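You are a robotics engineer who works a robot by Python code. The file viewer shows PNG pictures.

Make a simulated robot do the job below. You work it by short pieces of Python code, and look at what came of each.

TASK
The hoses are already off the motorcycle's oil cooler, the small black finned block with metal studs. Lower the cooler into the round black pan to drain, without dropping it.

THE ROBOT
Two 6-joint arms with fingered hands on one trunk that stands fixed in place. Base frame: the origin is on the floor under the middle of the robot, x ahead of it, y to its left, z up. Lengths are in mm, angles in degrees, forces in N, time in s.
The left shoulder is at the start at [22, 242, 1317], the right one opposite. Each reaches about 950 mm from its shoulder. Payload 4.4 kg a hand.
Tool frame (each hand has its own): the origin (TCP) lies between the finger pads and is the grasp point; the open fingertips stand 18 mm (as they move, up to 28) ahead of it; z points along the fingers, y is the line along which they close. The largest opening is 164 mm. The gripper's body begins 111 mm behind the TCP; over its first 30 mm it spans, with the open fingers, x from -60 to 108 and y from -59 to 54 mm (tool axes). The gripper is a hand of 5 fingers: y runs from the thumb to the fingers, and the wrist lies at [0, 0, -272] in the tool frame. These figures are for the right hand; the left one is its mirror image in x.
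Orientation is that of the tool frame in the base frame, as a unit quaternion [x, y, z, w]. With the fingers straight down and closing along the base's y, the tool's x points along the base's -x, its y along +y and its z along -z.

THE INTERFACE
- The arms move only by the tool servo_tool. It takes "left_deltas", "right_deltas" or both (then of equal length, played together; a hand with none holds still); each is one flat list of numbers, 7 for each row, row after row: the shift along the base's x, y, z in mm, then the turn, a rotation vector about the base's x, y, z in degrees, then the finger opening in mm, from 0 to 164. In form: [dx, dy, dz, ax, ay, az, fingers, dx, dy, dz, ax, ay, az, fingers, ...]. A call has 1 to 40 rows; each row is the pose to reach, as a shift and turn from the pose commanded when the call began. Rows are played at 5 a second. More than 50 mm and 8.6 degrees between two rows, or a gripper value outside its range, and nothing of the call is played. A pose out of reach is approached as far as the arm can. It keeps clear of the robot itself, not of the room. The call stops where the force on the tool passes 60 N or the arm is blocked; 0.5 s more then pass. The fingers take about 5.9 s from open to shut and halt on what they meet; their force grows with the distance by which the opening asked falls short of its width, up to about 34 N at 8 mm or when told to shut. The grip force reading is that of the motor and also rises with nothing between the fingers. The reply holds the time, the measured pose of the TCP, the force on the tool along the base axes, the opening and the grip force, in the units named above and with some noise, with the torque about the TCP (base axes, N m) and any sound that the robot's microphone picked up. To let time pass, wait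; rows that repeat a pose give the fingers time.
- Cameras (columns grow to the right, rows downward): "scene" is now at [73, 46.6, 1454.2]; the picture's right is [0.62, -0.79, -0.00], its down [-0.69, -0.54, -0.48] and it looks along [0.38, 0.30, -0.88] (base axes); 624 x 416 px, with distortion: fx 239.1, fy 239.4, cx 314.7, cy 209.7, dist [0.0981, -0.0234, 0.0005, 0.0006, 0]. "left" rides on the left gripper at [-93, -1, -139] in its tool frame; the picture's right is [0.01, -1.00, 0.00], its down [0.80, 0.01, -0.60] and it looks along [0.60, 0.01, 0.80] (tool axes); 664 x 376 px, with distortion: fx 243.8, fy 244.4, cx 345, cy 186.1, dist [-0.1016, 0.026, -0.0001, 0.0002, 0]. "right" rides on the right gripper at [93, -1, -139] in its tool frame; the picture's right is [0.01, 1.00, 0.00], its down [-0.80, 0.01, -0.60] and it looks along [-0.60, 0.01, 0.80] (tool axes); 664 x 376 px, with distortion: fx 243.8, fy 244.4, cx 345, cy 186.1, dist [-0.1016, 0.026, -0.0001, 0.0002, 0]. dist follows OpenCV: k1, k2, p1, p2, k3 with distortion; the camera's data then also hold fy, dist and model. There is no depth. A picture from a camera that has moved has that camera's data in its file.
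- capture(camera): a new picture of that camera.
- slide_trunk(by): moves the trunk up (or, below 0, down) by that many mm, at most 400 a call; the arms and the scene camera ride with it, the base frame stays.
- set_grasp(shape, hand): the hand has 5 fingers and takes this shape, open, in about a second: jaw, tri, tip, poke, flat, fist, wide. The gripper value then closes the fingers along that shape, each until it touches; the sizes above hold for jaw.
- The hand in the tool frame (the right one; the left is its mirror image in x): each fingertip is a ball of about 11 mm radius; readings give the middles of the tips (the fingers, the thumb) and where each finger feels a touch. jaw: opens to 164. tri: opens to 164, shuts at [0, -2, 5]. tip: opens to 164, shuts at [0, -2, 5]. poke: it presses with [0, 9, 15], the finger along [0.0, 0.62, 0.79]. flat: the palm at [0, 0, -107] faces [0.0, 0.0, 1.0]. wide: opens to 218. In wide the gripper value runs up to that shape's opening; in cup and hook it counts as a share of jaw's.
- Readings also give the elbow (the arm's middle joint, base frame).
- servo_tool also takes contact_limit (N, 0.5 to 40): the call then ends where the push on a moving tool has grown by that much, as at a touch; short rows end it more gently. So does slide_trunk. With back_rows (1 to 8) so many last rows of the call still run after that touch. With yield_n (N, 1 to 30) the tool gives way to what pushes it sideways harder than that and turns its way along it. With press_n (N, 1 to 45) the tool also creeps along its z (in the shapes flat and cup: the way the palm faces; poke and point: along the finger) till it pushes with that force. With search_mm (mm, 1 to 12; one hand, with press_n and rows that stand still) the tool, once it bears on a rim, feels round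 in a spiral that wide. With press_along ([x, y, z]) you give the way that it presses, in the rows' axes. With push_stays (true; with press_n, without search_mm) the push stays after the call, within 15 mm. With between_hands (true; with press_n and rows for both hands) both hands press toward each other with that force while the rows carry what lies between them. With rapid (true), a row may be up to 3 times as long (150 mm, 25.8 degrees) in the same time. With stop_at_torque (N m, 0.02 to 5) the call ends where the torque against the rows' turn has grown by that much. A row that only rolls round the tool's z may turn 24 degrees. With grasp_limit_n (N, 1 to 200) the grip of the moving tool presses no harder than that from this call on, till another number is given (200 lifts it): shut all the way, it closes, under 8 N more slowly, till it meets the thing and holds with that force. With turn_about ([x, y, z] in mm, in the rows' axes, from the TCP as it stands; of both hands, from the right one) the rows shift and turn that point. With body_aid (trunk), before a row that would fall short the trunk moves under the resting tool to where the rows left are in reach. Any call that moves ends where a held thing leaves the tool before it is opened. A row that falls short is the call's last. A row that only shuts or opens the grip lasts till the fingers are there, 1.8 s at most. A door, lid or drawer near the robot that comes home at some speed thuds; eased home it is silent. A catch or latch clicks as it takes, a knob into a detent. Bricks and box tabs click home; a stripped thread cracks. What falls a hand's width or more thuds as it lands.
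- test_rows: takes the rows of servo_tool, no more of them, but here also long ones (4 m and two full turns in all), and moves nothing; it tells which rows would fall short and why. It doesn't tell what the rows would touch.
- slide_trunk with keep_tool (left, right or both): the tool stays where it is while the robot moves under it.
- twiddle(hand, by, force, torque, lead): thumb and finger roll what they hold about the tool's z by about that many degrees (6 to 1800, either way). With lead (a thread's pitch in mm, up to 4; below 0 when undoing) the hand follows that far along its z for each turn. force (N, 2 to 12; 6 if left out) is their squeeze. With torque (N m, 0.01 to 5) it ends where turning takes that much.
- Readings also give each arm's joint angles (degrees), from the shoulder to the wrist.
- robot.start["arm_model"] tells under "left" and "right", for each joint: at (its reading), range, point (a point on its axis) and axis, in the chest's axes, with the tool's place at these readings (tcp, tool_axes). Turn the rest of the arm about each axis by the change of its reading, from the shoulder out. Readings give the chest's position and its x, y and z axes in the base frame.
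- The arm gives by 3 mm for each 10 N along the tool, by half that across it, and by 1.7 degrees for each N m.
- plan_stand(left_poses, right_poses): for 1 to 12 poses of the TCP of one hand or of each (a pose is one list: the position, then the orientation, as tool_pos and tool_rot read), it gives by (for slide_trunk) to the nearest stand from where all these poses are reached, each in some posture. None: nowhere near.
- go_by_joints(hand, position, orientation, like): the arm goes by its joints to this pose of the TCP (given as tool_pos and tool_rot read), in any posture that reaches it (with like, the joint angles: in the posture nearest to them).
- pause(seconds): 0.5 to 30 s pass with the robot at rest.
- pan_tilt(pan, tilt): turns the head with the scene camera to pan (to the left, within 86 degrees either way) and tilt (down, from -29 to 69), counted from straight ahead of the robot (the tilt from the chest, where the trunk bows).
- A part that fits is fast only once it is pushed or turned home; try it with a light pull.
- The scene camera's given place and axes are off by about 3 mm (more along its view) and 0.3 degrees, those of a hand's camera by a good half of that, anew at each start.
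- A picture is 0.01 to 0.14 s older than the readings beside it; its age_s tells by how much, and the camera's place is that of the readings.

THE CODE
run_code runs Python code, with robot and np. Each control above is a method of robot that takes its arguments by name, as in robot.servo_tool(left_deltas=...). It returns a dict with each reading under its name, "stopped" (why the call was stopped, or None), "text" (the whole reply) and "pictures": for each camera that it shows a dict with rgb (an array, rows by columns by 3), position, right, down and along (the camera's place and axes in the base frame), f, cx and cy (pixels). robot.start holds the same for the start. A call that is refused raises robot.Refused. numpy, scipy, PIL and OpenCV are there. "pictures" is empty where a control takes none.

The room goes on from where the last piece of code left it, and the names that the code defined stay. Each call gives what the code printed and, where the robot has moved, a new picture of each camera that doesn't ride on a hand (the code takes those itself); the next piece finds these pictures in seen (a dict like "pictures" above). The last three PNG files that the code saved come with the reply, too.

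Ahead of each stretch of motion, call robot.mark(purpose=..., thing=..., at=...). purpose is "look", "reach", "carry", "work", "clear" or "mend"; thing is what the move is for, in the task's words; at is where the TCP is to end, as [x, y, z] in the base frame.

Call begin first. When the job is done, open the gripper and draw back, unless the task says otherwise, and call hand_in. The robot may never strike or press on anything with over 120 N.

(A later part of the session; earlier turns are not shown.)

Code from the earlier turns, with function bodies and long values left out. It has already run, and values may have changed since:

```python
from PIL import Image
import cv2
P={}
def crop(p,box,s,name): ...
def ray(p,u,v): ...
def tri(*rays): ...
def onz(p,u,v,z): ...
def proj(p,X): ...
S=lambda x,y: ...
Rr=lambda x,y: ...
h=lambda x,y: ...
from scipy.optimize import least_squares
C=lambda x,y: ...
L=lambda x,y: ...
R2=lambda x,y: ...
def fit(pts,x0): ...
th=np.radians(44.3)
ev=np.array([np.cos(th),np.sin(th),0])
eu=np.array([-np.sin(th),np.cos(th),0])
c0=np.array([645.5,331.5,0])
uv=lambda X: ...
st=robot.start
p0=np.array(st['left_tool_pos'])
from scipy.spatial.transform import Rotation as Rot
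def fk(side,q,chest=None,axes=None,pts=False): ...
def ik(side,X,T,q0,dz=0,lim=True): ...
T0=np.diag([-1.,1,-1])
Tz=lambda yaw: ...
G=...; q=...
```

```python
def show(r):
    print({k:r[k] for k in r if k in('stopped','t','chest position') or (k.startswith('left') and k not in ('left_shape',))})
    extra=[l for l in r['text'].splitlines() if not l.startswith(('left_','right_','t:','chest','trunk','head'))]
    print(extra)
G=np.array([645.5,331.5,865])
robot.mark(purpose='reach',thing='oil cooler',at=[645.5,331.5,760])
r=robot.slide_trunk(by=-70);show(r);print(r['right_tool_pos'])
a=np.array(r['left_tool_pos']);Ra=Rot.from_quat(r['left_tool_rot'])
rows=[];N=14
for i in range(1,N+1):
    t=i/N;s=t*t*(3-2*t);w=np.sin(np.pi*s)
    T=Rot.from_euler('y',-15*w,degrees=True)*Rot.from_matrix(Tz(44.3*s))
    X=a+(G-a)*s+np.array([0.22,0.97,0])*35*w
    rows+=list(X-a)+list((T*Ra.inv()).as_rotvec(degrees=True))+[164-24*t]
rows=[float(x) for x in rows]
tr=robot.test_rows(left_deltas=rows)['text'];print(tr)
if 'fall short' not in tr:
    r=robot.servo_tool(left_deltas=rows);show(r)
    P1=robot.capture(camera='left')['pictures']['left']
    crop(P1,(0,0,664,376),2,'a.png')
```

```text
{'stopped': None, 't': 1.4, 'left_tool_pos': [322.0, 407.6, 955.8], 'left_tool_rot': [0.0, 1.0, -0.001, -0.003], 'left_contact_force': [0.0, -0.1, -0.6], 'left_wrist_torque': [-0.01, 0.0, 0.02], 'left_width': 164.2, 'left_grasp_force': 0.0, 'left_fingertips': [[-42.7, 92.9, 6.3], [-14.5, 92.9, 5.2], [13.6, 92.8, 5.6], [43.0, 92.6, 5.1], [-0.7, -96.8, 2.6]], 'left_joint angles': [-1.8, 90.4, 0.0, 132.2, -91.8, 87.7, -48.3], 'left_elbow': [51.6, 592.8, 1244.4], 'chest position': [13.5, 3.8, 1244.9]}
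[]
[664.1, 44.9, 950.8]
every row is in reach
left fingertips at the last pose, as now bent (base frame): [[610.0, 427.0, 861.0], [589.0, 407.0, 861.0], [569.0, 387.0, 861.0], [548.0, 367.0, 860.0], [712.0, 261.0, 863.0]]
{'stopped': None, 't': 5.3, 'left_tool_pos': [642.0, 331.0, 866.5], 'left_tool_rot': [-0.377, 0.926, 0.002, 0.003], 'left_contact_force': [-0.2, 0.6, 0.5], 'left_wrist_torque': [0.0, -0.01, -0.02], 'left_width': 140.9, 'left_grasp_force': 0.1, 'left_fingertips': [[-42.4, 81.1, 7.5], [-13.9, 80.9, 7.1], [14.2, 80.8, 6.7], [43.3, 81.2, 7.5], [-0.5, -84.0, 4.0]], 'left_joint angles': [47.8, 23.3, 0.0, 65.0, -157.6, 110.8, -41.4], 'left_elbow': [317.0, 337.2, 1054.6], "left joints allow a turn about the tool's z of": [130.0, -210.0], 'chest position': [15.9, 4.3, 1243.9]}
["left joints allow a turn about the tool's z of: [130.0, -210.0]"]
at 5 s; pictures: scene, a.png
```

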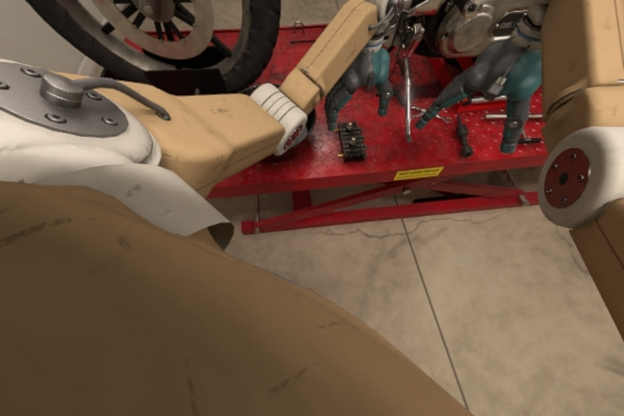

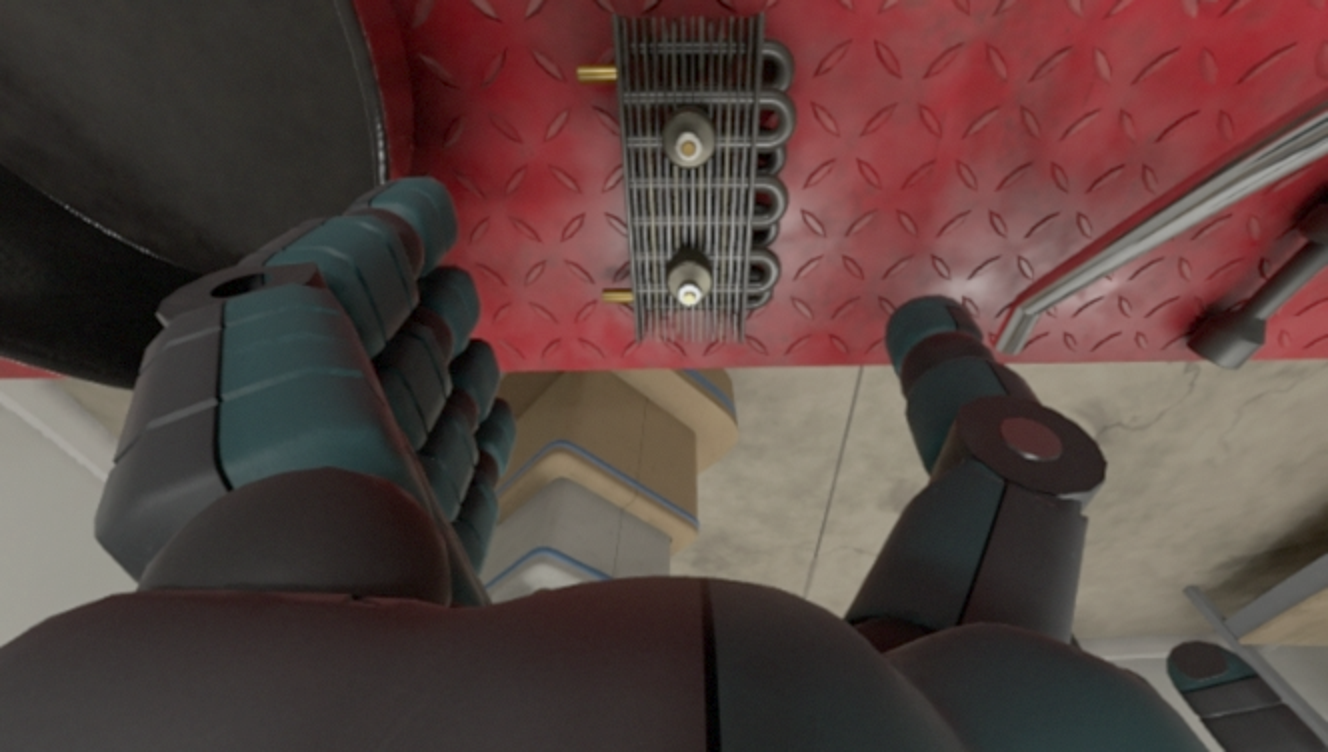

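```python
r1=robot.capture(camera='left');P1=r1['pictures']['left'];print(r1.get('left_tool_pos'))
crop(P1,(275,0,415,180),6,'a.png')
for n,a_,b_,c_ in [('stud far',(405,262),(685,792),(688,148)),('stud near',(450,462),(562,508),(689,295)),('pipe far tip',(182,328),(812,648),(578,74)),('pipe near tip',(242,665),(632,148),(603,296)),('corner far left top',(250,235),(790,815),(613,16))]:
    X,e=tri(ray(P['scene'],*S(*a_)),ray(P['right'],*Rr(*b_)),ray(P1,*h(*c_)));print(n,uv(X),e)
    X,e=tri(ray(P['right'],*Rr(*b_)),ray(P1,*h(*c_)));print('   ',uv(X),e)
for n,b_,c_ in [('near left',(522,128),(636,342)),('near right',(203,375),(744,341))]:
    X,e=tri(ray(P['right'],*Rr(*b_)),ray(P1,*h(*c_)));print(n,uv(X),e)
print([uv(onz(P1,*h(*q),763)) for q in [(613,16),(765,15),(636,342),(744,341)]])
print('bends',[uv(onz(P1,*h(*q),753)) for q in [(796,118),(788,200),(779,270)]])
print('pan rim',uv(onz(P1,*h(388,160),809)),onz(P1,*h(388,160),809))
print('stand tip',tri(ray(P1,*h(1008,350)),ray(P['right'],*h(832,250))))
print(uv(np.array(r['left_tool_pos'])))
```

```text
None
stud far [  2.1  44.4 788.2] [2.4, 2.6, 1.4]
    [  3.6  44.6 784.5] [0.8, 0.8]
stud near [  2.2 -25.3 787.8] [2.6, 2.3, 1.7]
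    [  3.8 -25.8 784.5] [0.3, 0.3]
pipe far tip [ 55.   70.4 741.8] [3.2, 4.1, 1.5]
    [ 57.7  71.1 734.4] [0.8, 0.8]
pipe near tip [ 55.7 -49.6 741.6] [3.2, 3.9, 1.9]
    [ 58.2 -50.9 735.8] [0.7, 0.7]
corner far left top [ 33.8  93.5 753.9] [2.4, 2.7, 1.7]
    [ 36.   94.8 748.6] [0.6, 0.6]
near left [ 37.2 -75.1 750.8] [0.3, 0.3]
near right [-28.5 -76.2 750.5] [1.6, 1.6]
[array([ 33.5,  94.6, 763. ]), array([-30. ,  94.1, 763. ]), array([ 35.7, -67.3, 763. ]), array([-28.4, -67.4, 763. ])]
bends [array([-48.7,  52.3, 753. ]), array([-48.4,  12.8, 753. ]), array([-47.1, -26.7, 753. ])]
pan rim [122.1  49.7 809. ] [595.8 453.6 809. ]
stand tip (array([726.1, 161.5, 783.9]), [0.0, 0.0])
[  2.1  -2.9 866.5]
at 5 s; pictures: a.png
```

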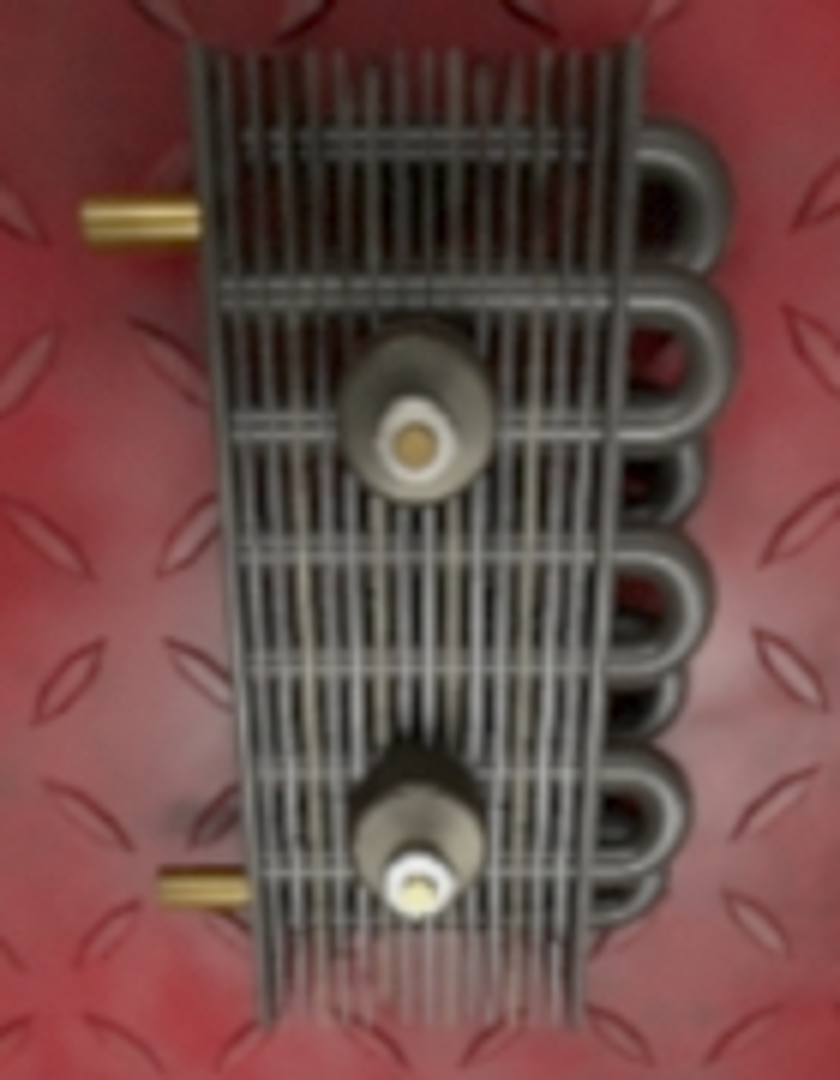

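```python
R1=robot.capture(camera='right')['pictures']['right']
crop(R1,(0,0,664,376),2,'b.png')
def ortho(p,z,ur,vr):
    U,V=np.meshgrid(np.arange(*ur),np.arange(*vr))
    X=c0+U.reshape(-1,1)*eu+V.reshape(-1,1)*ev+[0,0,z]
    m=proj(p,X).reshape(*U.shape,2).astype(np.float32)
    return cv2.remap(p['rgb'],m[...,0],m[...,1],cv2.INTER_LINEAR)
def hp(a):
    g=a[...,0].astype(np.float32);return cv2.GaussianBlur(g,(0,0),1.2)-cv2.GaussianBlur(g,(0,0),6)
for z in range(700,730,2):
    a_=hp(ortho(P1,z,(-150,-70),(-110,-30)));b_=hp(ortho(P['right'],z,(-150,-70),(-110,-30)));c_=hp(ortho(R1,z,(-150,-70),(-110,-30)))
    print(z,np.corrcoef(a_.ravel(),b_.ravel())[0,1].round(2),np.corrcoef(a_.ravel(),c_.ravel())[0,1].round(2))
for z in (705,710,715,720):
    print(z,[uv(onz(P1,*h(*q),z))[:2] for q in [(20,377),(600,371),(860,366),(1300,359)]],[uv(onz(P['left'],*h(*q),z))[:2] for q in [(722,0),(450,333)]],[uv(onz(P['right'],*h(*q),z))[:2] for q in [(968,0),(674,264)]])
```

```text
700 0.05 0.06
702 0.02 0.03
704 0.01 -0.0
706 0.01 -0.03
708 0.02 -0.03
710 0.07 -0.01
712 0.13 0.05
714 0.21 0.13
716 0.31 0.19
718 0.38 0.25
720 0.28 0.24
722 0.11 0.13
724 -0.01 0.04
726 -0.06 0.01
728 -0.07 -0.02
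705 [array([ 580.3, -130.8]), array([  73.9, -130.5]), array([-126.1, -128.1]), array([-502.2, -124.8])] [array([ 185. , -119.4]), array([ 609.6, -124. ])] [array([  16.8, -120. ]), array([-306.9, -117.5])]
710 [array([ 570.6, -127.3]), array([  72.6, -126.8]), array([-124. , -124.5]), array([-493.8, -121.3])] [array([ 185.4, -119.4]), array([ 605.3, -123.9])] [array([  14.9, -121.5]), array([-305.2, -118.9])]
715 [array([ 561. , -123.5]), array([  71.4, -123.3]), array([-121.9, -120.9]), array([-485.5, -117.8])] [array([ 185.7, -119.3]), array([ 601. , -123.7])] [array([  13., -123.]), array([-303.5, -120.4])]
720 [array([ 551.4, -119.9]), array([  70.2, -119.6]), array([-119.8, -117.3]), array([-477.1, -114.2])] [array([ 185.9, -119.2]), array([ 596.7, -123.6])] [array([  11.1, -124.4]), array([-301.9, -121.9])]
at 5 s; pictures: b.png
```

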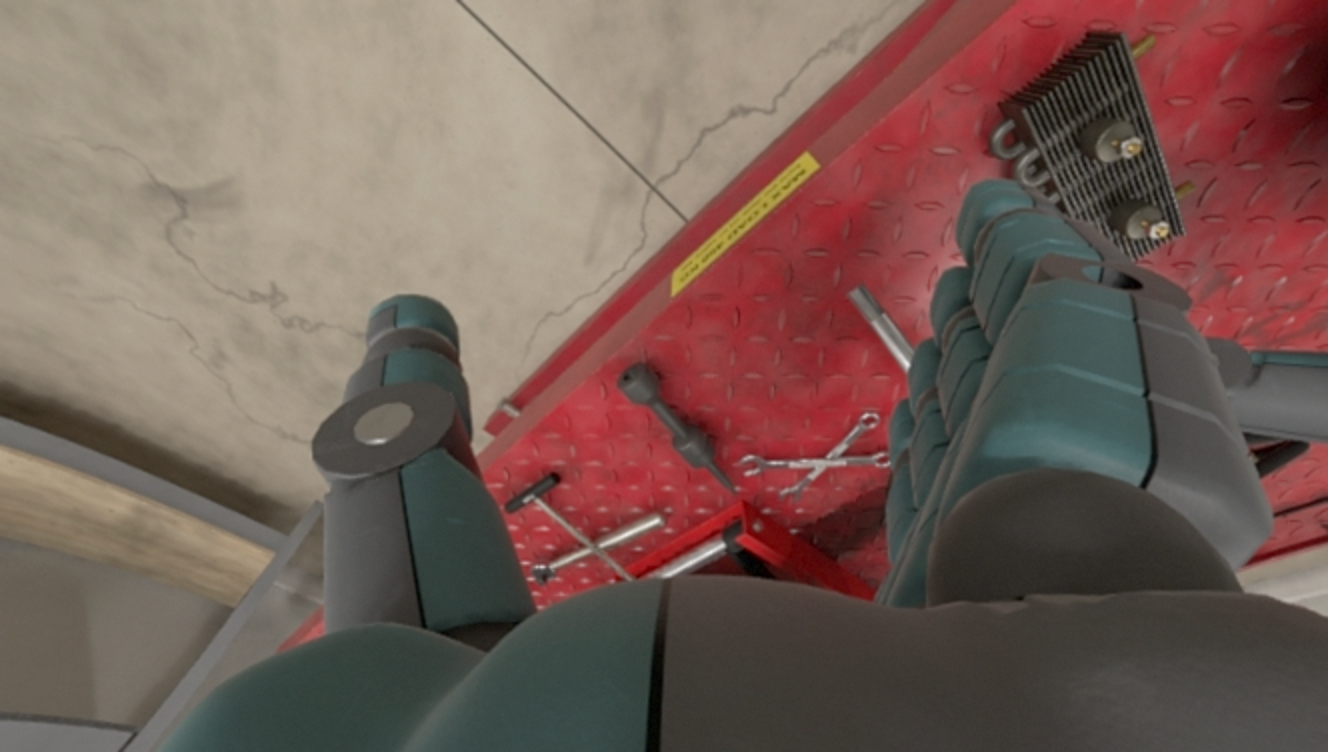

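```python
def line(d,N,w0,w1,rot=(0,0,0)):
    rows=[]
    for i in range(1,N+1):
        t=i/N;s=t*t*(3-2*t)
        rows+=list(np.array(d)*s)+list(np.array(rot)*s)+[w0+(w1-w0)*min(1,t*1.4)]
    return [float(x) for x in rows]
Gp=c0-2*eu+10.5*ev+[0,0,748]
robot.mark(purpose='reach',thing='oil cooler',at=[float(x) for x in Gp])
a=np.array(r['left_tool_pos'])
rows=line(Gp-a,10,140,116)
tr=robot.test_rows(left_deltas=rows)['text'];print(tr)
if 'fall short' not in tr:
    r=robot.servo_tool(left_deltas=rows);show(r);print(uv(np.array(r['left_tool_pos'])))
    P2=robot.capture(camera='left')['pictures']['left'];crop(P2,(0,0,664,376),2,'a.png')
    R2p=robot.capture(camera='right')['pictures']['right'];crop(R2p,(440,0,664,190),5,'b.png')
```

```text
every row is in reach
left fingertips at the last pose, as now bent (base frame): [[630.0, 425.0, 741.0], [610.0, 405.0, 741.0], [590.0, 385.0, 741.0], [569.0, 365.0, 741.0], [715.0, 277.0, 744.0]]
{'stopped': None, 't': 7.8, 'left_tool_pos': [659.2, 335.4, 763.3], 'left_tool_rot': [-0.366, 0.93, -0.029, 0.018], 'left_contact_force': [-11.0, 1.1, 30.5], 'left_wrist_torque': [-1.63, -1.43, -0.49], 'left_width': 115.5, 'left_grasp_force': 0.1, 'left_fingertips': [[-42.7, 70.5, 7.0], [-13.8, 70.3, 7.3], [13.9, 70.8, 7.6], [43.1, 70.1, 7.1], [0.9, -73.4, 2.4]], 'left_touch': [None, None, None, None, [0.1, -71.3, 14.6]], 'left_joint angles': [46.7, 21.1, 0.0, 48.1, -157.8, 91.0, -48.0], 'left_elbow': [315.4, 329.6, 1039.8], "left joints allow a turn about the tool's z of": [120.0, -220.0], 'chest position': [9.8, 1.4, 1244.6]}
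["left joints allow a turn about the tool's z of: [120.0, -220.0]"]
[ -6.8  12.5 763.3]
at 8 s; pictures: scene, a.png, b.png
```

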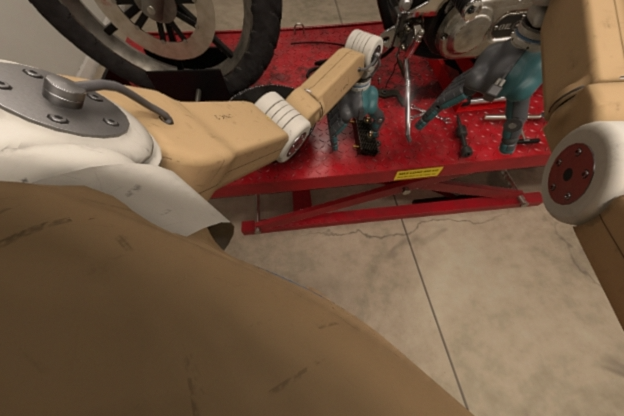

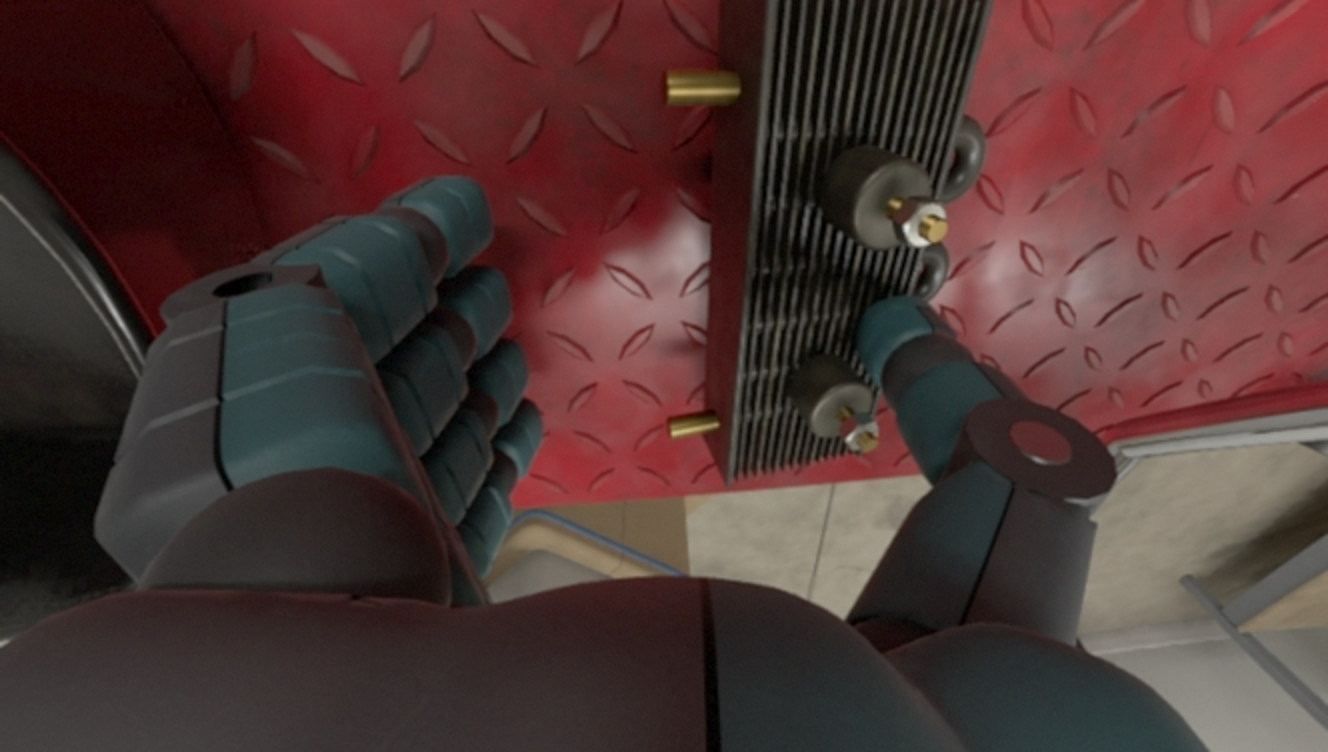

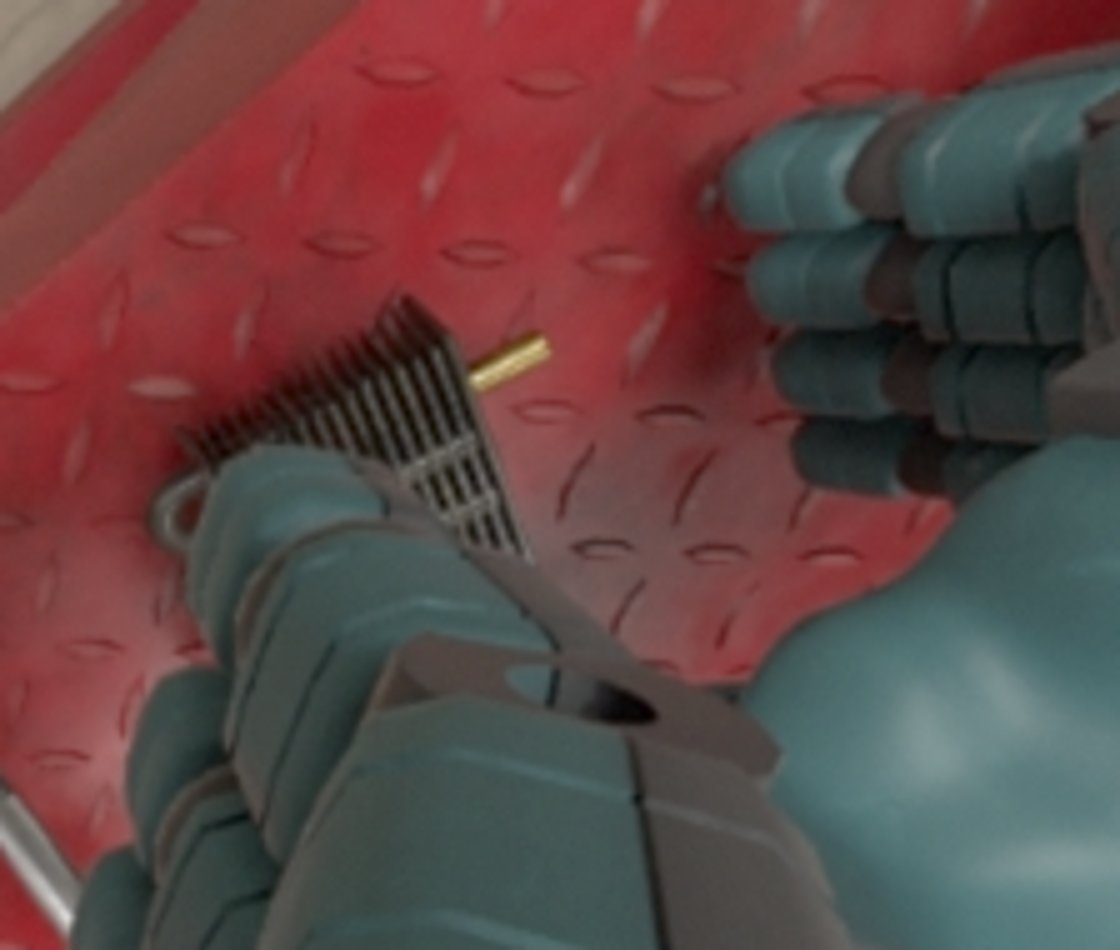

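```python
# cooler model in its own frame (v,u,z above lift)
M={'studF':(35,0,67),'studN':(-35,0,67),'pipeF':(61,54,18),'pipeN':(-61,54,18),'pipeFb':(61,33,18),'pipeNb':(-61,33,18),'NLt':(-85,33,34),'NLb':(-85,33,0),'NRt':(-85,-33,34),'NRb':(-85,-33,0),'FLt':(85,33,34),'FRt':(85,-33,34)}
def pose(obs,x0):
    def res(x):
        Rm=Rot.from_euler('xyz',x[3:],degrees=True);o=[]
        for p,k,px in obs:o+=list(proj(p,Rm.apply(M[k])+x[:3])[0]-px)
        return o
    s=least_squares(res,x0);return s.x,np.round(s.fun,1)
Q=lambda x,y:(440+x/5-.5,y/5-.5)
obs=[(P2,k,h(*q)) for k,q in dict(studF=(934,229),studN=(868,442),pipeF=(668,87),pipeN=(670,428),pipeFb=(738,88),pipeNb=(717,421),NLt=(731,483)).items()]+[(R2p,k,Q(*q)) for k,q in dict(pipeN=(547,343),NLt=(447,335),NLb=(402,293),NRb=(178,432)).items()]
x,e=pose(obs,[680,310,720,10,0,44]);print(uv(x[:3]),x[3:].round(1),e)
obs=[(P1,k,h(*q)) for k,q in dict(studF=(688,148),studN=(689,295),pipeF=(578,74),pipeN=(603,296),FLt=(613,16),FRt=(765,15),NLt=(636,342),NRt=(744,341)).items()]
x1,e=pose(obs,[650,340,718,0,0,44]);print(uv(x1[:3]),x1[3:].round(1),e)
T=Rot.from_quat(r['left_tool_rot']);a=np.array(r['left_tool_pos'])
print([uv(a+T.apply(f)) for f in r['left_fingertips']],uv(a+T.apply(r['left_touch'][4])))
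print(uv(P2['position']),uv(P1['position']))
print(r['text'])
```

```text
[-48.   27.5 728.3] [14.  -0.9 41.3] [-0.5  1.2 -0.3 -1.9 -0.9  0.2 -0.6  1.   1.2 -0.6  0.3 -0.5 -1.7  1.9 -1.2  1.3  0.2  1.2  0.4  1.1 -1.6 -0.1]
[  3.   10.  717.9] [-0.  -0.2 43.7] [ 0.2  0.4  0.1 -0.3  0.3  0.  -0.  -0.2 -0.1 -0.3 -0.4 -0.1  0.4  0.1 -0.5  0.5]
[array([ 62.1,  57. , 752.1]), array([ 62.5,  28.1, 751.5]), array([ 63.6,   0.4, 750.8]), array([ 63.7, -28.8, 751. ]), array([-80.1,   9.9, 765.8])] [-78.9  10.9 753.5]
[ -0.8 102.9 903.7] [   0.7   88.8 1006.7]
t: 7.8
left_tool_pos: [659.2, 335.4, 763.3]
left_tool_rot: [-0.366, 0.93, -0.029, 0.018]
left_contact_force: [-11.0, 1.1, 30.5]
left_wrist_torque: [-1.63, -1.43, -0.49]
left_width: 115.5
left_grasp_force: 0.1
left_shape: jaw
left_fingertips: [[-42.7, 70.5, 7.0], [-13.8, 70.3, 7.3], [13.9, 70.8, 7.6], [43.1, 70.1, 7.1], [0.9, -73.4, 2.4]]
left_touch: [-, -, -, -, [0.1, -71.3, 14.6]]
left_joint angles: [46.7, 21.1, 0.0, 48.1, -157.8, 91.0, -48.0]
left_elbow: [315.4, 329.6, 1039.8]
right_tool_pos: [661.6, 44.0, 951.0]
right_tool_rot: [0.001, 1.0, -0.002, -0.001]
right_contact_force: [0.7, -0.5, 0.5]
right_wrist_torque: [0.03, 0.02, 0.02]
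right_width: 164.1
right_grasp_force: 0.1
right_shape: jaw
right_fingertips: [[43.3, 93.4, 7.2], [14.0, 92.9, 6.6], [-14.2, 92.7, 6.3], [-43.1, 93.3, 7.6], [0.0, -96.7, 4.2]]
right_joint angles: [80.2, -7.7, 0.0, 29.2, 11.2, -101.8, -62.3]
right_elbow: [365.6, -102.1, 1189.5]
left joints allow a turn about the tool's z of: [120.0, -220.0]
trunk travel left (down, up): [-499.0, 243.0]
chest position: [9.8, 1.4, 1244.6]
chest axes: [[0.9997, 0.0002, -0.0234], [-0.0002, 1.0, -0.0013], [0.0234, 0.0013, 0.9997]]
head pan, tilt: [38.3, 60.8]
at 8 s; pictures: none, as the robot has not moved
```

```python
robot.mark(purpose='mend',thing='oil cooler',at=[float(x) for x in Gp+[0,0,32]])
r=robot.servo_tool(left_deltas=line([0,0,32],8,116,116));show(r);print(uv(np.array(r['left_tool_pos'])))
P3=robot.capture(camera='left')['pictures']['left'];crop(P3,(0,0,664,376),2,'a.png')
R3=robot.capture(camera='right')['pictures']['right'];crop(R3,(440,0,664,190),5,'b.png')
# kickstand line from two views
def plane(p,a_,b_):
    o,d1=ray(p,*h(*a_));_,d2=ray(p,*h(*b_));n=np.cross(d1,d2);return o,n/np.linalg.norm(n)
o,n=plane(R1,(860,293),(910,365))
for q in [(1025,305),(1100,257),(1200,196),(1320,125)]:
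    o1,d=ray(P1,*h(*q));print('stand',uv(o1+d*((o-o1)@n)/(d@n)))
```

```text
{'stopped': None, 't': 9.6, 'left_tool_pos': [656.2, 338.0, 778.9], 'left_tool_rot': [-0.378, 0.926, 0.001, 0.004], 'left_contact_force': [-0.3, 0.2, 0.1], 'left_wrist_torque': [0.0, 0.05, 0.01], 'left_width': 118.8, 'left_grasp_force': 0.0, 'left_fingertips': [[-42.7, 70.5, 7.0], [-13.8, 70.3, 7.3], [13.9, 70.8, 7.6], [43.1, 70.1, 7.1], [-0.1, -72.6, 4.6]], 'left_joint angles': [47.8, 20.6, 0.0, 50.1, -160.8, 96.4, -45.4], 'left_elbow': [317.6, 324.7, 1047.5], "left joints allow a turn about the tool's z of": [120.0, -210.0], 'chest position': [15.3, 3.2, 1243.4]}
["left joints allow a turn about the tool's z of: [120.0, -210.0]"]
[ -2.8  12.2 778.9]
stand [-178.   -32.9  782.3]
stand [-179.2    8.5  814.1]
stand [-180.1   43.7  842. ]
stand [-180.8   68.4  861.2]
at 10 s; pictures: scene, a.png, b.png
```

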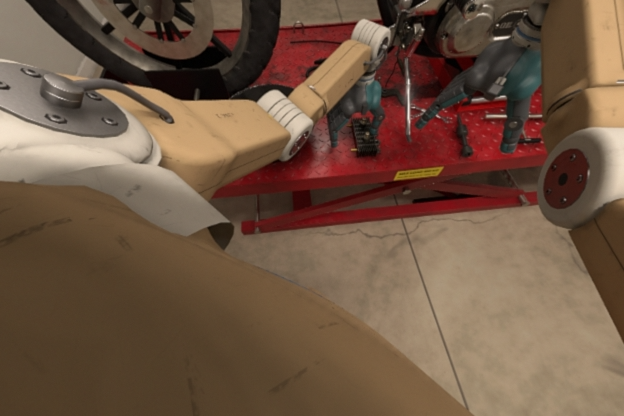

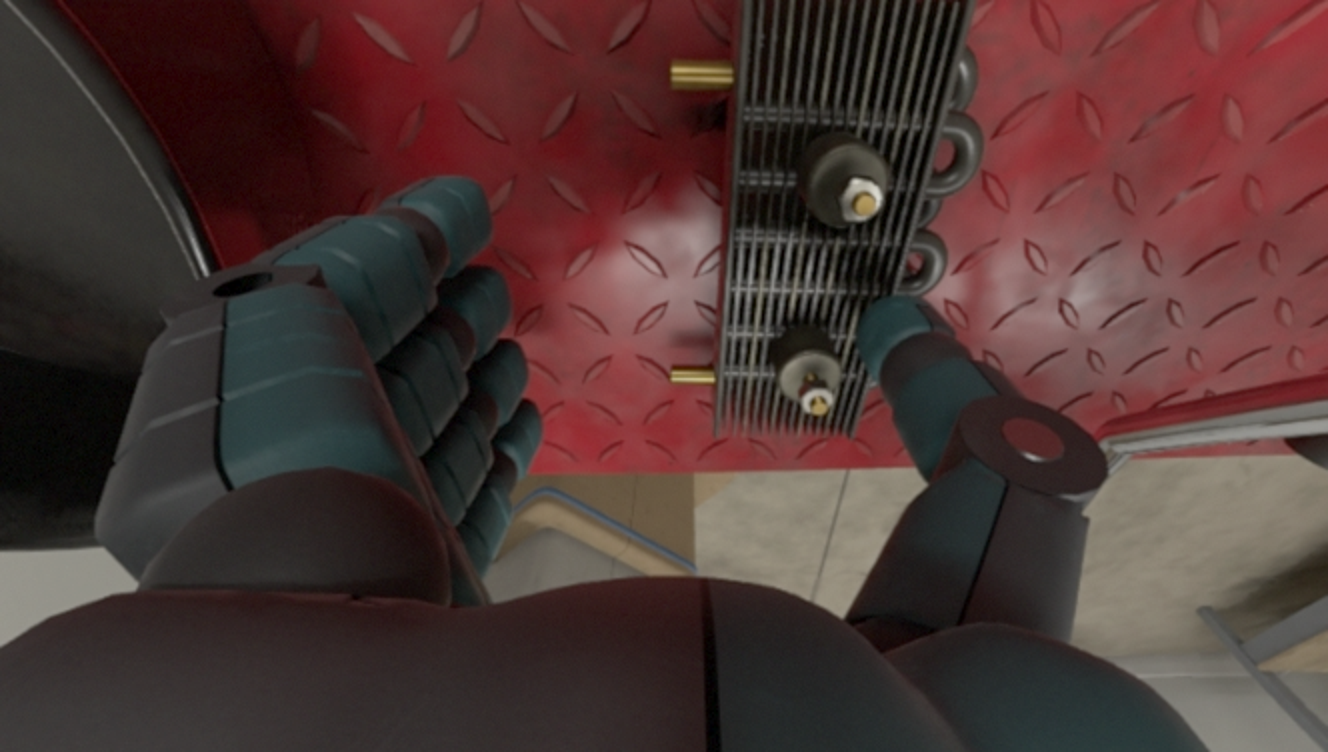

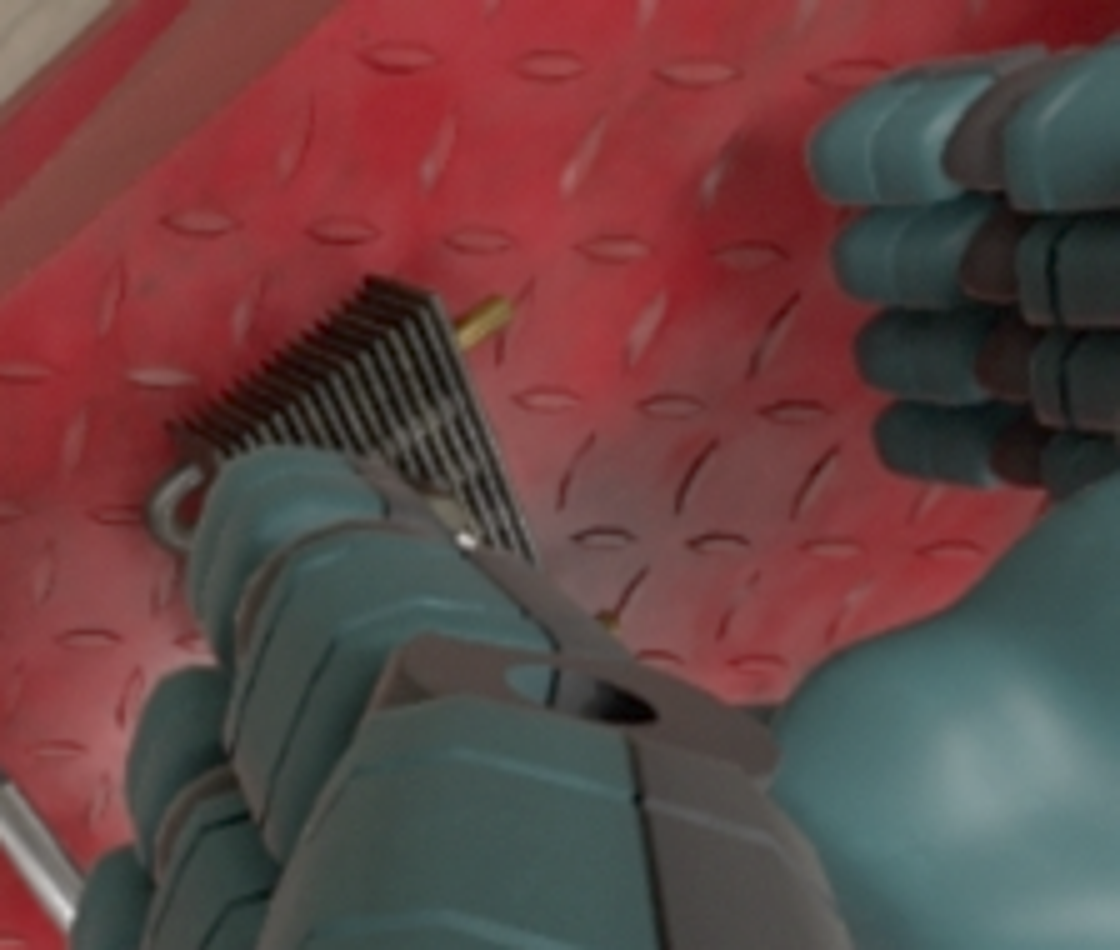

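```python
obs=[(P3,k,h(*q)) for k,q in dict(studF=(864,204),studN=(819,406),pipeF=(672,74),pipeN=(671,375),pipeFb=(733,75),pipeNb=(714,375),NLt=(717,436),NRt=(853,437)).items()]
x3,e=pose(obs,[690,320,718,0,0,42]);print(x3.round(1),uv(x3[:3]),e)
obs+=[(R3,k,Q(*q)) for k,q in dict(pipeN=(507,305),NLt=(437,293),NLb=(368,277),NRb=(167,427)).items()]
x3b,e=pose(obs,[690,320,718,0,0,42]);print(x3b.round(1),uv(x3b[:3]),e)
T=Rot.from_quat(r['left_tool_rot']);a=np.array(r['left_tool_pos'])
for q in [(1107,465),(1085,520),(1075,640)]:
    o,d=ray(P3,*h(*q));o=T.inv().apply(o-a);d=T.inv().apply(d)
    print([ (o+d*(xx-o[0])/d[0]).round() for xx in (-15,0)])
```

```text
[700.  316.4 721.    0.4  -0.7  42.5] [-48.9  28.5 721. ] [-0.   0.8  0.1 -1.7 -1.1 -0.3 -0.2 -0.1  0.9  0.1  1.   0.2 -1.   0.6  0.3  0.5]
[699.4 315.9 719.5   0.7  -0.5  42.4] [-48.8  27.7 719.5] [-0.4  1.1 -0.1 -2.2 -0.7  0.7 -0.2 -0.2  1.   1.1  0.9  0.1 -1.2  0.3 -0.3  0.   0.5  1.4  0.9  1.6  0.5  0.6 -0.7  0.6]
[array([-15., -92., -72.]), array([   0., -110.,  -58.])]
[array([-15., -78., -85.]), array([  0., -92., -75.])]
[array([ -15.,  -61., -108.]), array([   0.,  -73., -102.])]
at 10 s; pictures: none, as the robot has not moved
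```

```python
Gp=c0-51.5*eu+28*ev+[0,0,747]
robot.mark(purpose='reach',thing='oil cooler',at=[float(x) for x in Gp])
d=Gp-a;rows=[];N=10
sm=lambda t:(lambda t:t*t*(3-2*t))(min(1,max(0,t)))
for i in range(1,N+1):
    t=i/N;s=sm(t/0.7);sz=sm((t-0.4)/0.6)
    rows+=[d[0]*s,d[1]*s,d[2]*sz,0,0,-2*s,116]
rows=[float(x) for x in rows]
tr=robot.test_rows(left_deltas=rows)['text'];print(tr)
if 'fall short' not in tr:
    r=robot.servo_tool(left_deltas=rows,contact_limit=8);show(r);print(uv(np.array(r['left_tool_pos'])))
    P4=robot.capture(camera='left')['pictures']['left'];crop(P4,(0,0,664,376),2,'a.png')
    R4=robot.capture(camera='right')['pictures']['right'];crop(R4,(440,0,664,190),5,'b.png')
```

```text
left hand would fall short: row 6, 7, 8, 9, 10 (row 6: joint 4 at its end (1 is at the shoulder); short by 8.0 mm and 0.0 degrees; the last pose is in reach with the trunk moved by -50.0 mm; with body_aid the robot looks for a place from which the rows are in reach)
left fingertips at the last pose, as now bent (base frame): [[686.0, 394.0, 741.0], [665.0, 374.0, 741.0], [644.0, 356.0, 741.0], [623.0, 336.0, 741.0], [751.0, 259.0, 744.0]]
at 10 s; pictures: scene
```

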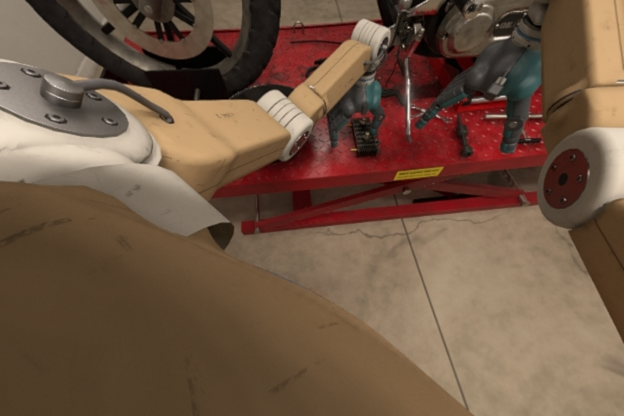

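```python
q=np.array(r['left_joint angles'])
print(ik('left',a,Rot.from_quat(r['left_tool_rot']).as_matrix(),q,-72,lim=False)[0].round(1))
for dz in (-72,-122):
  for ax,nm in ((ev,'ev'),(eu,'eu')):
    for tl in (-5,-3,0,3,5):
        Tt=Rot.from_rotvec(ax*np.radians(tl)).as_matrix()@Tz(42.4)
        print(dz,nm,tl,ik('left',Gp,Tt,q,dz,lim=False)[0].round(1),ik('left',Gp+[0,0,60],Tt,q,dz,lim=False)[0].round(1))
```

```text
[  50.    20.4    0.    43.  -161.    92.7  -47. ]
-72 ev -5 [  63.8   18.7    0.    10.1 -157.3   70.7  -55.2] [  60.    20.4    0.    28.  -157.4   85.2  -51.1]
-72 ev -3 [  64.1   18.2    0.    10.1 -159.3   71.5  -54. ] [  63.5   19.8    0.    21.1 -159.3   83.3  -51.8]
-72 ev 0 [  64.5   17.4    0.    10.1 -162.2   72.8  -52.4] [  69.1   18.9    0.    10.1 -161.9   79.3  -52.5]
-72 ev 3 [  64.9   16.6    0.    10.1 -164.9   74.1  -50.9] [  69.5   18.1    0.    10.1 -164.6   80.5  -51.2]
-72 ev 5 [  65.2   16.     0.    10.1 -166.7   75.   -50. ] [  69.7   17.5    0.    10.1 -166.3   81.4  -50.4]
-72 eu -5 [  64.5   16.1    0.    10.1 -166.1   70.3  -50.2] [  58.9   17.6    0.    32.  -166.1   86.9  -47.6]
-72 eu -3 [  64.6   16.6    0.    10.1 -164.5   71.3  -51.1] [  62.3   18.2    0.    24.8 -164.4   84.8  -49.2]
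-72 eu 0 [  64.5   17.4    0.    10.1 -162.2   72.8  -52.4] [  69.1   18.9    0.    10.1 -161.9   79.3  -52.5]
-72 eu 3 [  64.5   18.1    0.    10.1 -160.    74.3  -53.5] [  69.    19.6    0.    10.1 -159.8   80.7  -53.5]
-72 eu 5 [  64.5   18.5    0.    10.1 -158.6   75.3  -54.2] [  68.9   20.1    0.    10.1 -158.4   81.7  -54.1]
-122 ev -5 [  60.7   20.1    0.    24.8 -157.5   82.8  -51.9] [  59.2   21.9    0.    37.7 -156.6   94.   -48.7]
-122 ev -3 [  65.9   19.5    0.    14.5 -159.3   79.2  -53.1] [  61.4   21.2    0.    33.8 -158.6   93.5  -49.1]
-122 ev 0 [  68.3   18.7    0.    10.1 -161.9   78.3  -52.5] [  65.6   20.3    0.    25.8 -161.5   91.8  -49.9]
-122 ev 3 [  68.7   17.8    0.    10.1 -164.6   79.5  -51.2] [  73.3   19.4    0.    10.1 -164.4   85.7  -51.4]
-122 ev 5 [  68.9   17.3    0.    10.1 -166.3   80.3  -50.3] [  73.5   18.8    0.    10.1 -166.1   86.4  -50.7]
-122 eu -5 [  59.3   17.3    0.    29.4 -166.2   84.8  -47.9] [  58.8   19.     0.    40.6 -165.2   95.4  -46.6]
-122 eu -3 [  63.4   17.9    0.    20.7 -164.4   82.   -49.7] [  61.    19.5    0.    35.8 -163.6   94.5  -47.6]
-122 eu 0 [  68.3   18.7    0.    10.1 -161.9   78.3  -52.5] [  65.6   20.3    0.    25.8 -161.5   91.8  -49.9]
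-122 eu 3 [  68.2   19.4    0.    10.1 -159.8   79.7  -53.5] [  72.8   21.     0.    10.1 -159.7   85.8  -53.4]
-122 eu 5 [  68.2   19.8    0.    10.1 -158.5   80.7  -54.1] [  72.7   21.4    0.    10.1 -158.4   86.8  -53.9]
at 10 s; pictures: none, as the robot has not moved
```

```python
r=robot.slide_trunk(by=-55,keep_tool='left');show(r);print(r['right_tool_pos'])
a=np.array(r['left_tool_pos']);Ra=Rot.from_quat(r['left_tool_rot'])
Tg=Rot.from_rotvec(np.radians(-1.5*ev-1.5*eu))*Rot.from_matrix(Tz(42.4))
rv=(Tg*Ra.inv()).as_rotvec(degrees=True)
d=Gp-a;rows=[];N=10
for i in range(1,N+1):
    t=i/N;s=sm(t/0.7);sz=sm((t-0.4)/0.6)
    rows+=[d[0]*s,d[1]*s,d[2]*sz,*(rv*s),116]
rows=[float(x) for x in rows]
tr=robot.test_rows(left_deltas=rows)['text'];print(tr)
P4=robot.capture(camera='left')['pictures']['left']
def overlay(p,x,name):
    im=cv2.resize(p['rgb'],None,fx=2,fy=2,interpolation=cv2.INTER_CUBIC);im=((im/255.)**.7*255).astype(np.uint8)
    Rm=Rot.from_euler('xyz',x[3:],degrees=True)
    for k in M:
        u_,v_=proj(p,Rm.apply(M[k])+x[:3])[0]*2+1;cv2.circle(im,(int(u_),int(v_)),5,(0,255,0),1)
    Image.fromarray(im).save(name)
overlay(P4,x3b,'a.png')
```

```text
{'stopped': None, 't': 11.1, 'left_tool_pos': [657.4, 337.4, 782.1], 'left_tool_rot': [-0.378, 0.926, 0.002, 0.003], 'left_contact_force': [-0.9, -0.3, 0.0], 'left_wrist_torque': [0.01, -0.02, 0.01], 'left_width': 118.5, 'left_grasp_force': 0.0, 'left_fingertips': [[-42.7, 70.5, 7.0], [-13.8, 70.3, 7.3], [13.9, 70.8, 7.6], [43.1, 70.1, 7.1], [-0.1, -72.6, 4.6]], 'left_joint angles': [49.0, 23.0, 0.0, 59.0, -158.6, 105.3, -43.3], 'left_elbow': [323.9, 337.6, 1000.7], 'chest position': [18.6, 3.4, 1188.4]}
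[]
[663.6, 45.3, 895.9]
every row is in reach
left fingertips at the last pose, as now bent (base frame): [[685.0, 395.0, 737.0], [664.0, 375.0, 737.0], [643.0, 356.0, 736.0], [622.0, 337.0, 735.0], [749.0, 260.0, 743.0]]
at 11 s; pictures: scene, a.png
```

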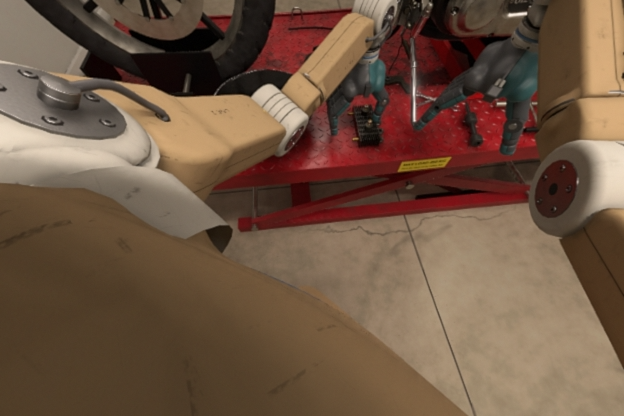

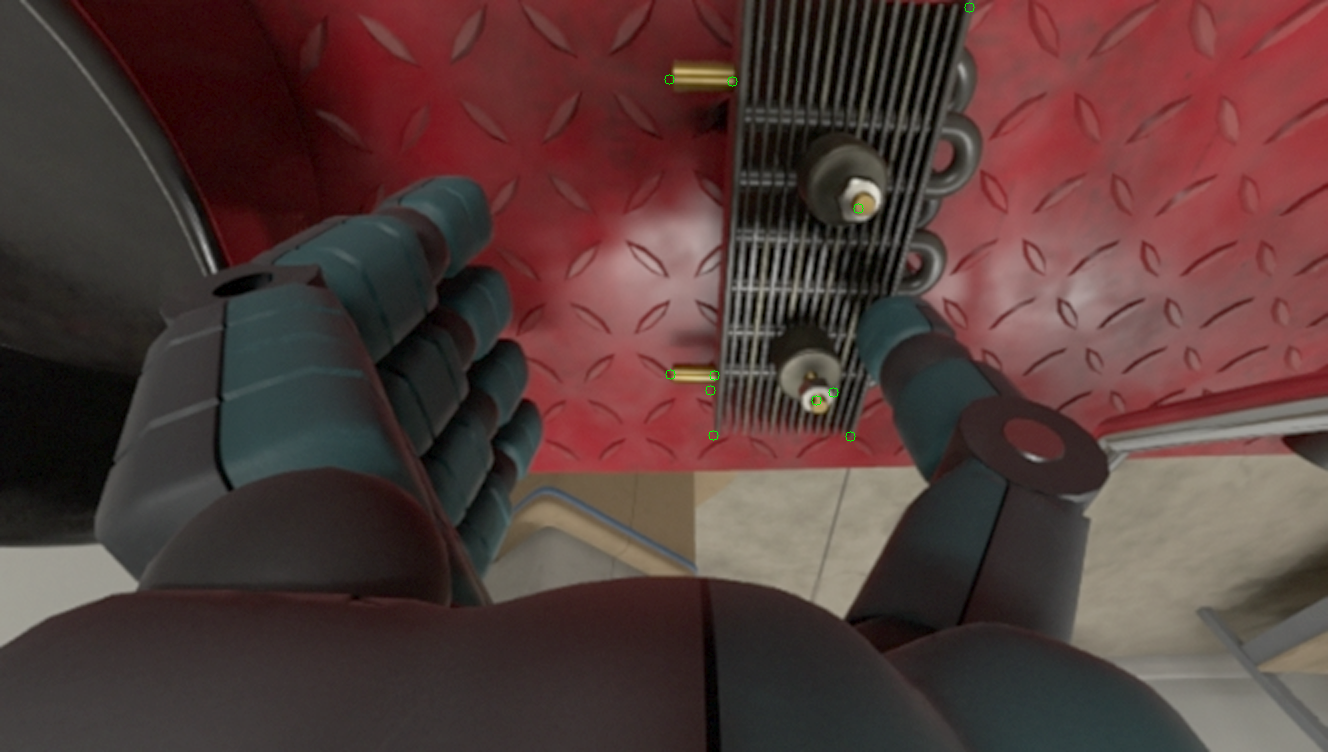

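```python
r=robot.servo_tool(left_deltas=rows,contact_limit=8);show(r);print(uv(np.array(r['left_tool_pos'])))
P5=robot.capture(camera='left')['pictures']['left'];overlay(P5,x3b,'a.png')
R5=robot.capture(camera='right')['pictures']['right'];crop(R5,(440,0,664,190),5,'b.png')
T=Rot.from_quat(r['left_tool_rot']);a=np.array(r['left_tool_pos'])
print([uv(a+T.apply(f)) for f in r['left_fingertips']])
```

```text
{'stopped': None, 't': 14.8, 'left_tool_pos': [701.8, 313.5, 744.4], 'left_tool_rot': [-0.363, 0.932, -0.007, 0.014], 'left_contact_force': [-0.6, 0.6, -0.2], 'left_wrist_torque': [0.01, 0.0, -0.04], 'left_width': 118.5, 'left_grasp_force': 0.1, 'left_fingertips': [[-42.7, 70.5, 7.0], [-13.8, 70.3, 7.3], [13.9, 70.8, 7.6], [43.1, 70.1, 7.1], [-0.1, -72.6, 4.6]], 'left_joint angles': [57.3, 19.4, 0.0, 38.0, -161.5, 91.3, -47.6], 'left_elbow': [354.9, 299.5, 1036.9], "left joints allow a turn about the tool's z of": [120.0, -220.0], 'chest position': [18.9, 3.1, 1188.5]}
["left joints allow a turn about the tool's z of: [120.0, -220.0]"]
[-52.2  27.7 744.4]
[array([ 16.8,  72.7, 736.7]), array([ 17.5,  43.8, 735.8]), array([ 18.8,  16.2, 734.9]), array([ 19. , -13.1, 734.8]), array([-124.9,   25.7,  741.5])]
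at 15 s; pictures: scene, a.png, b.png
```

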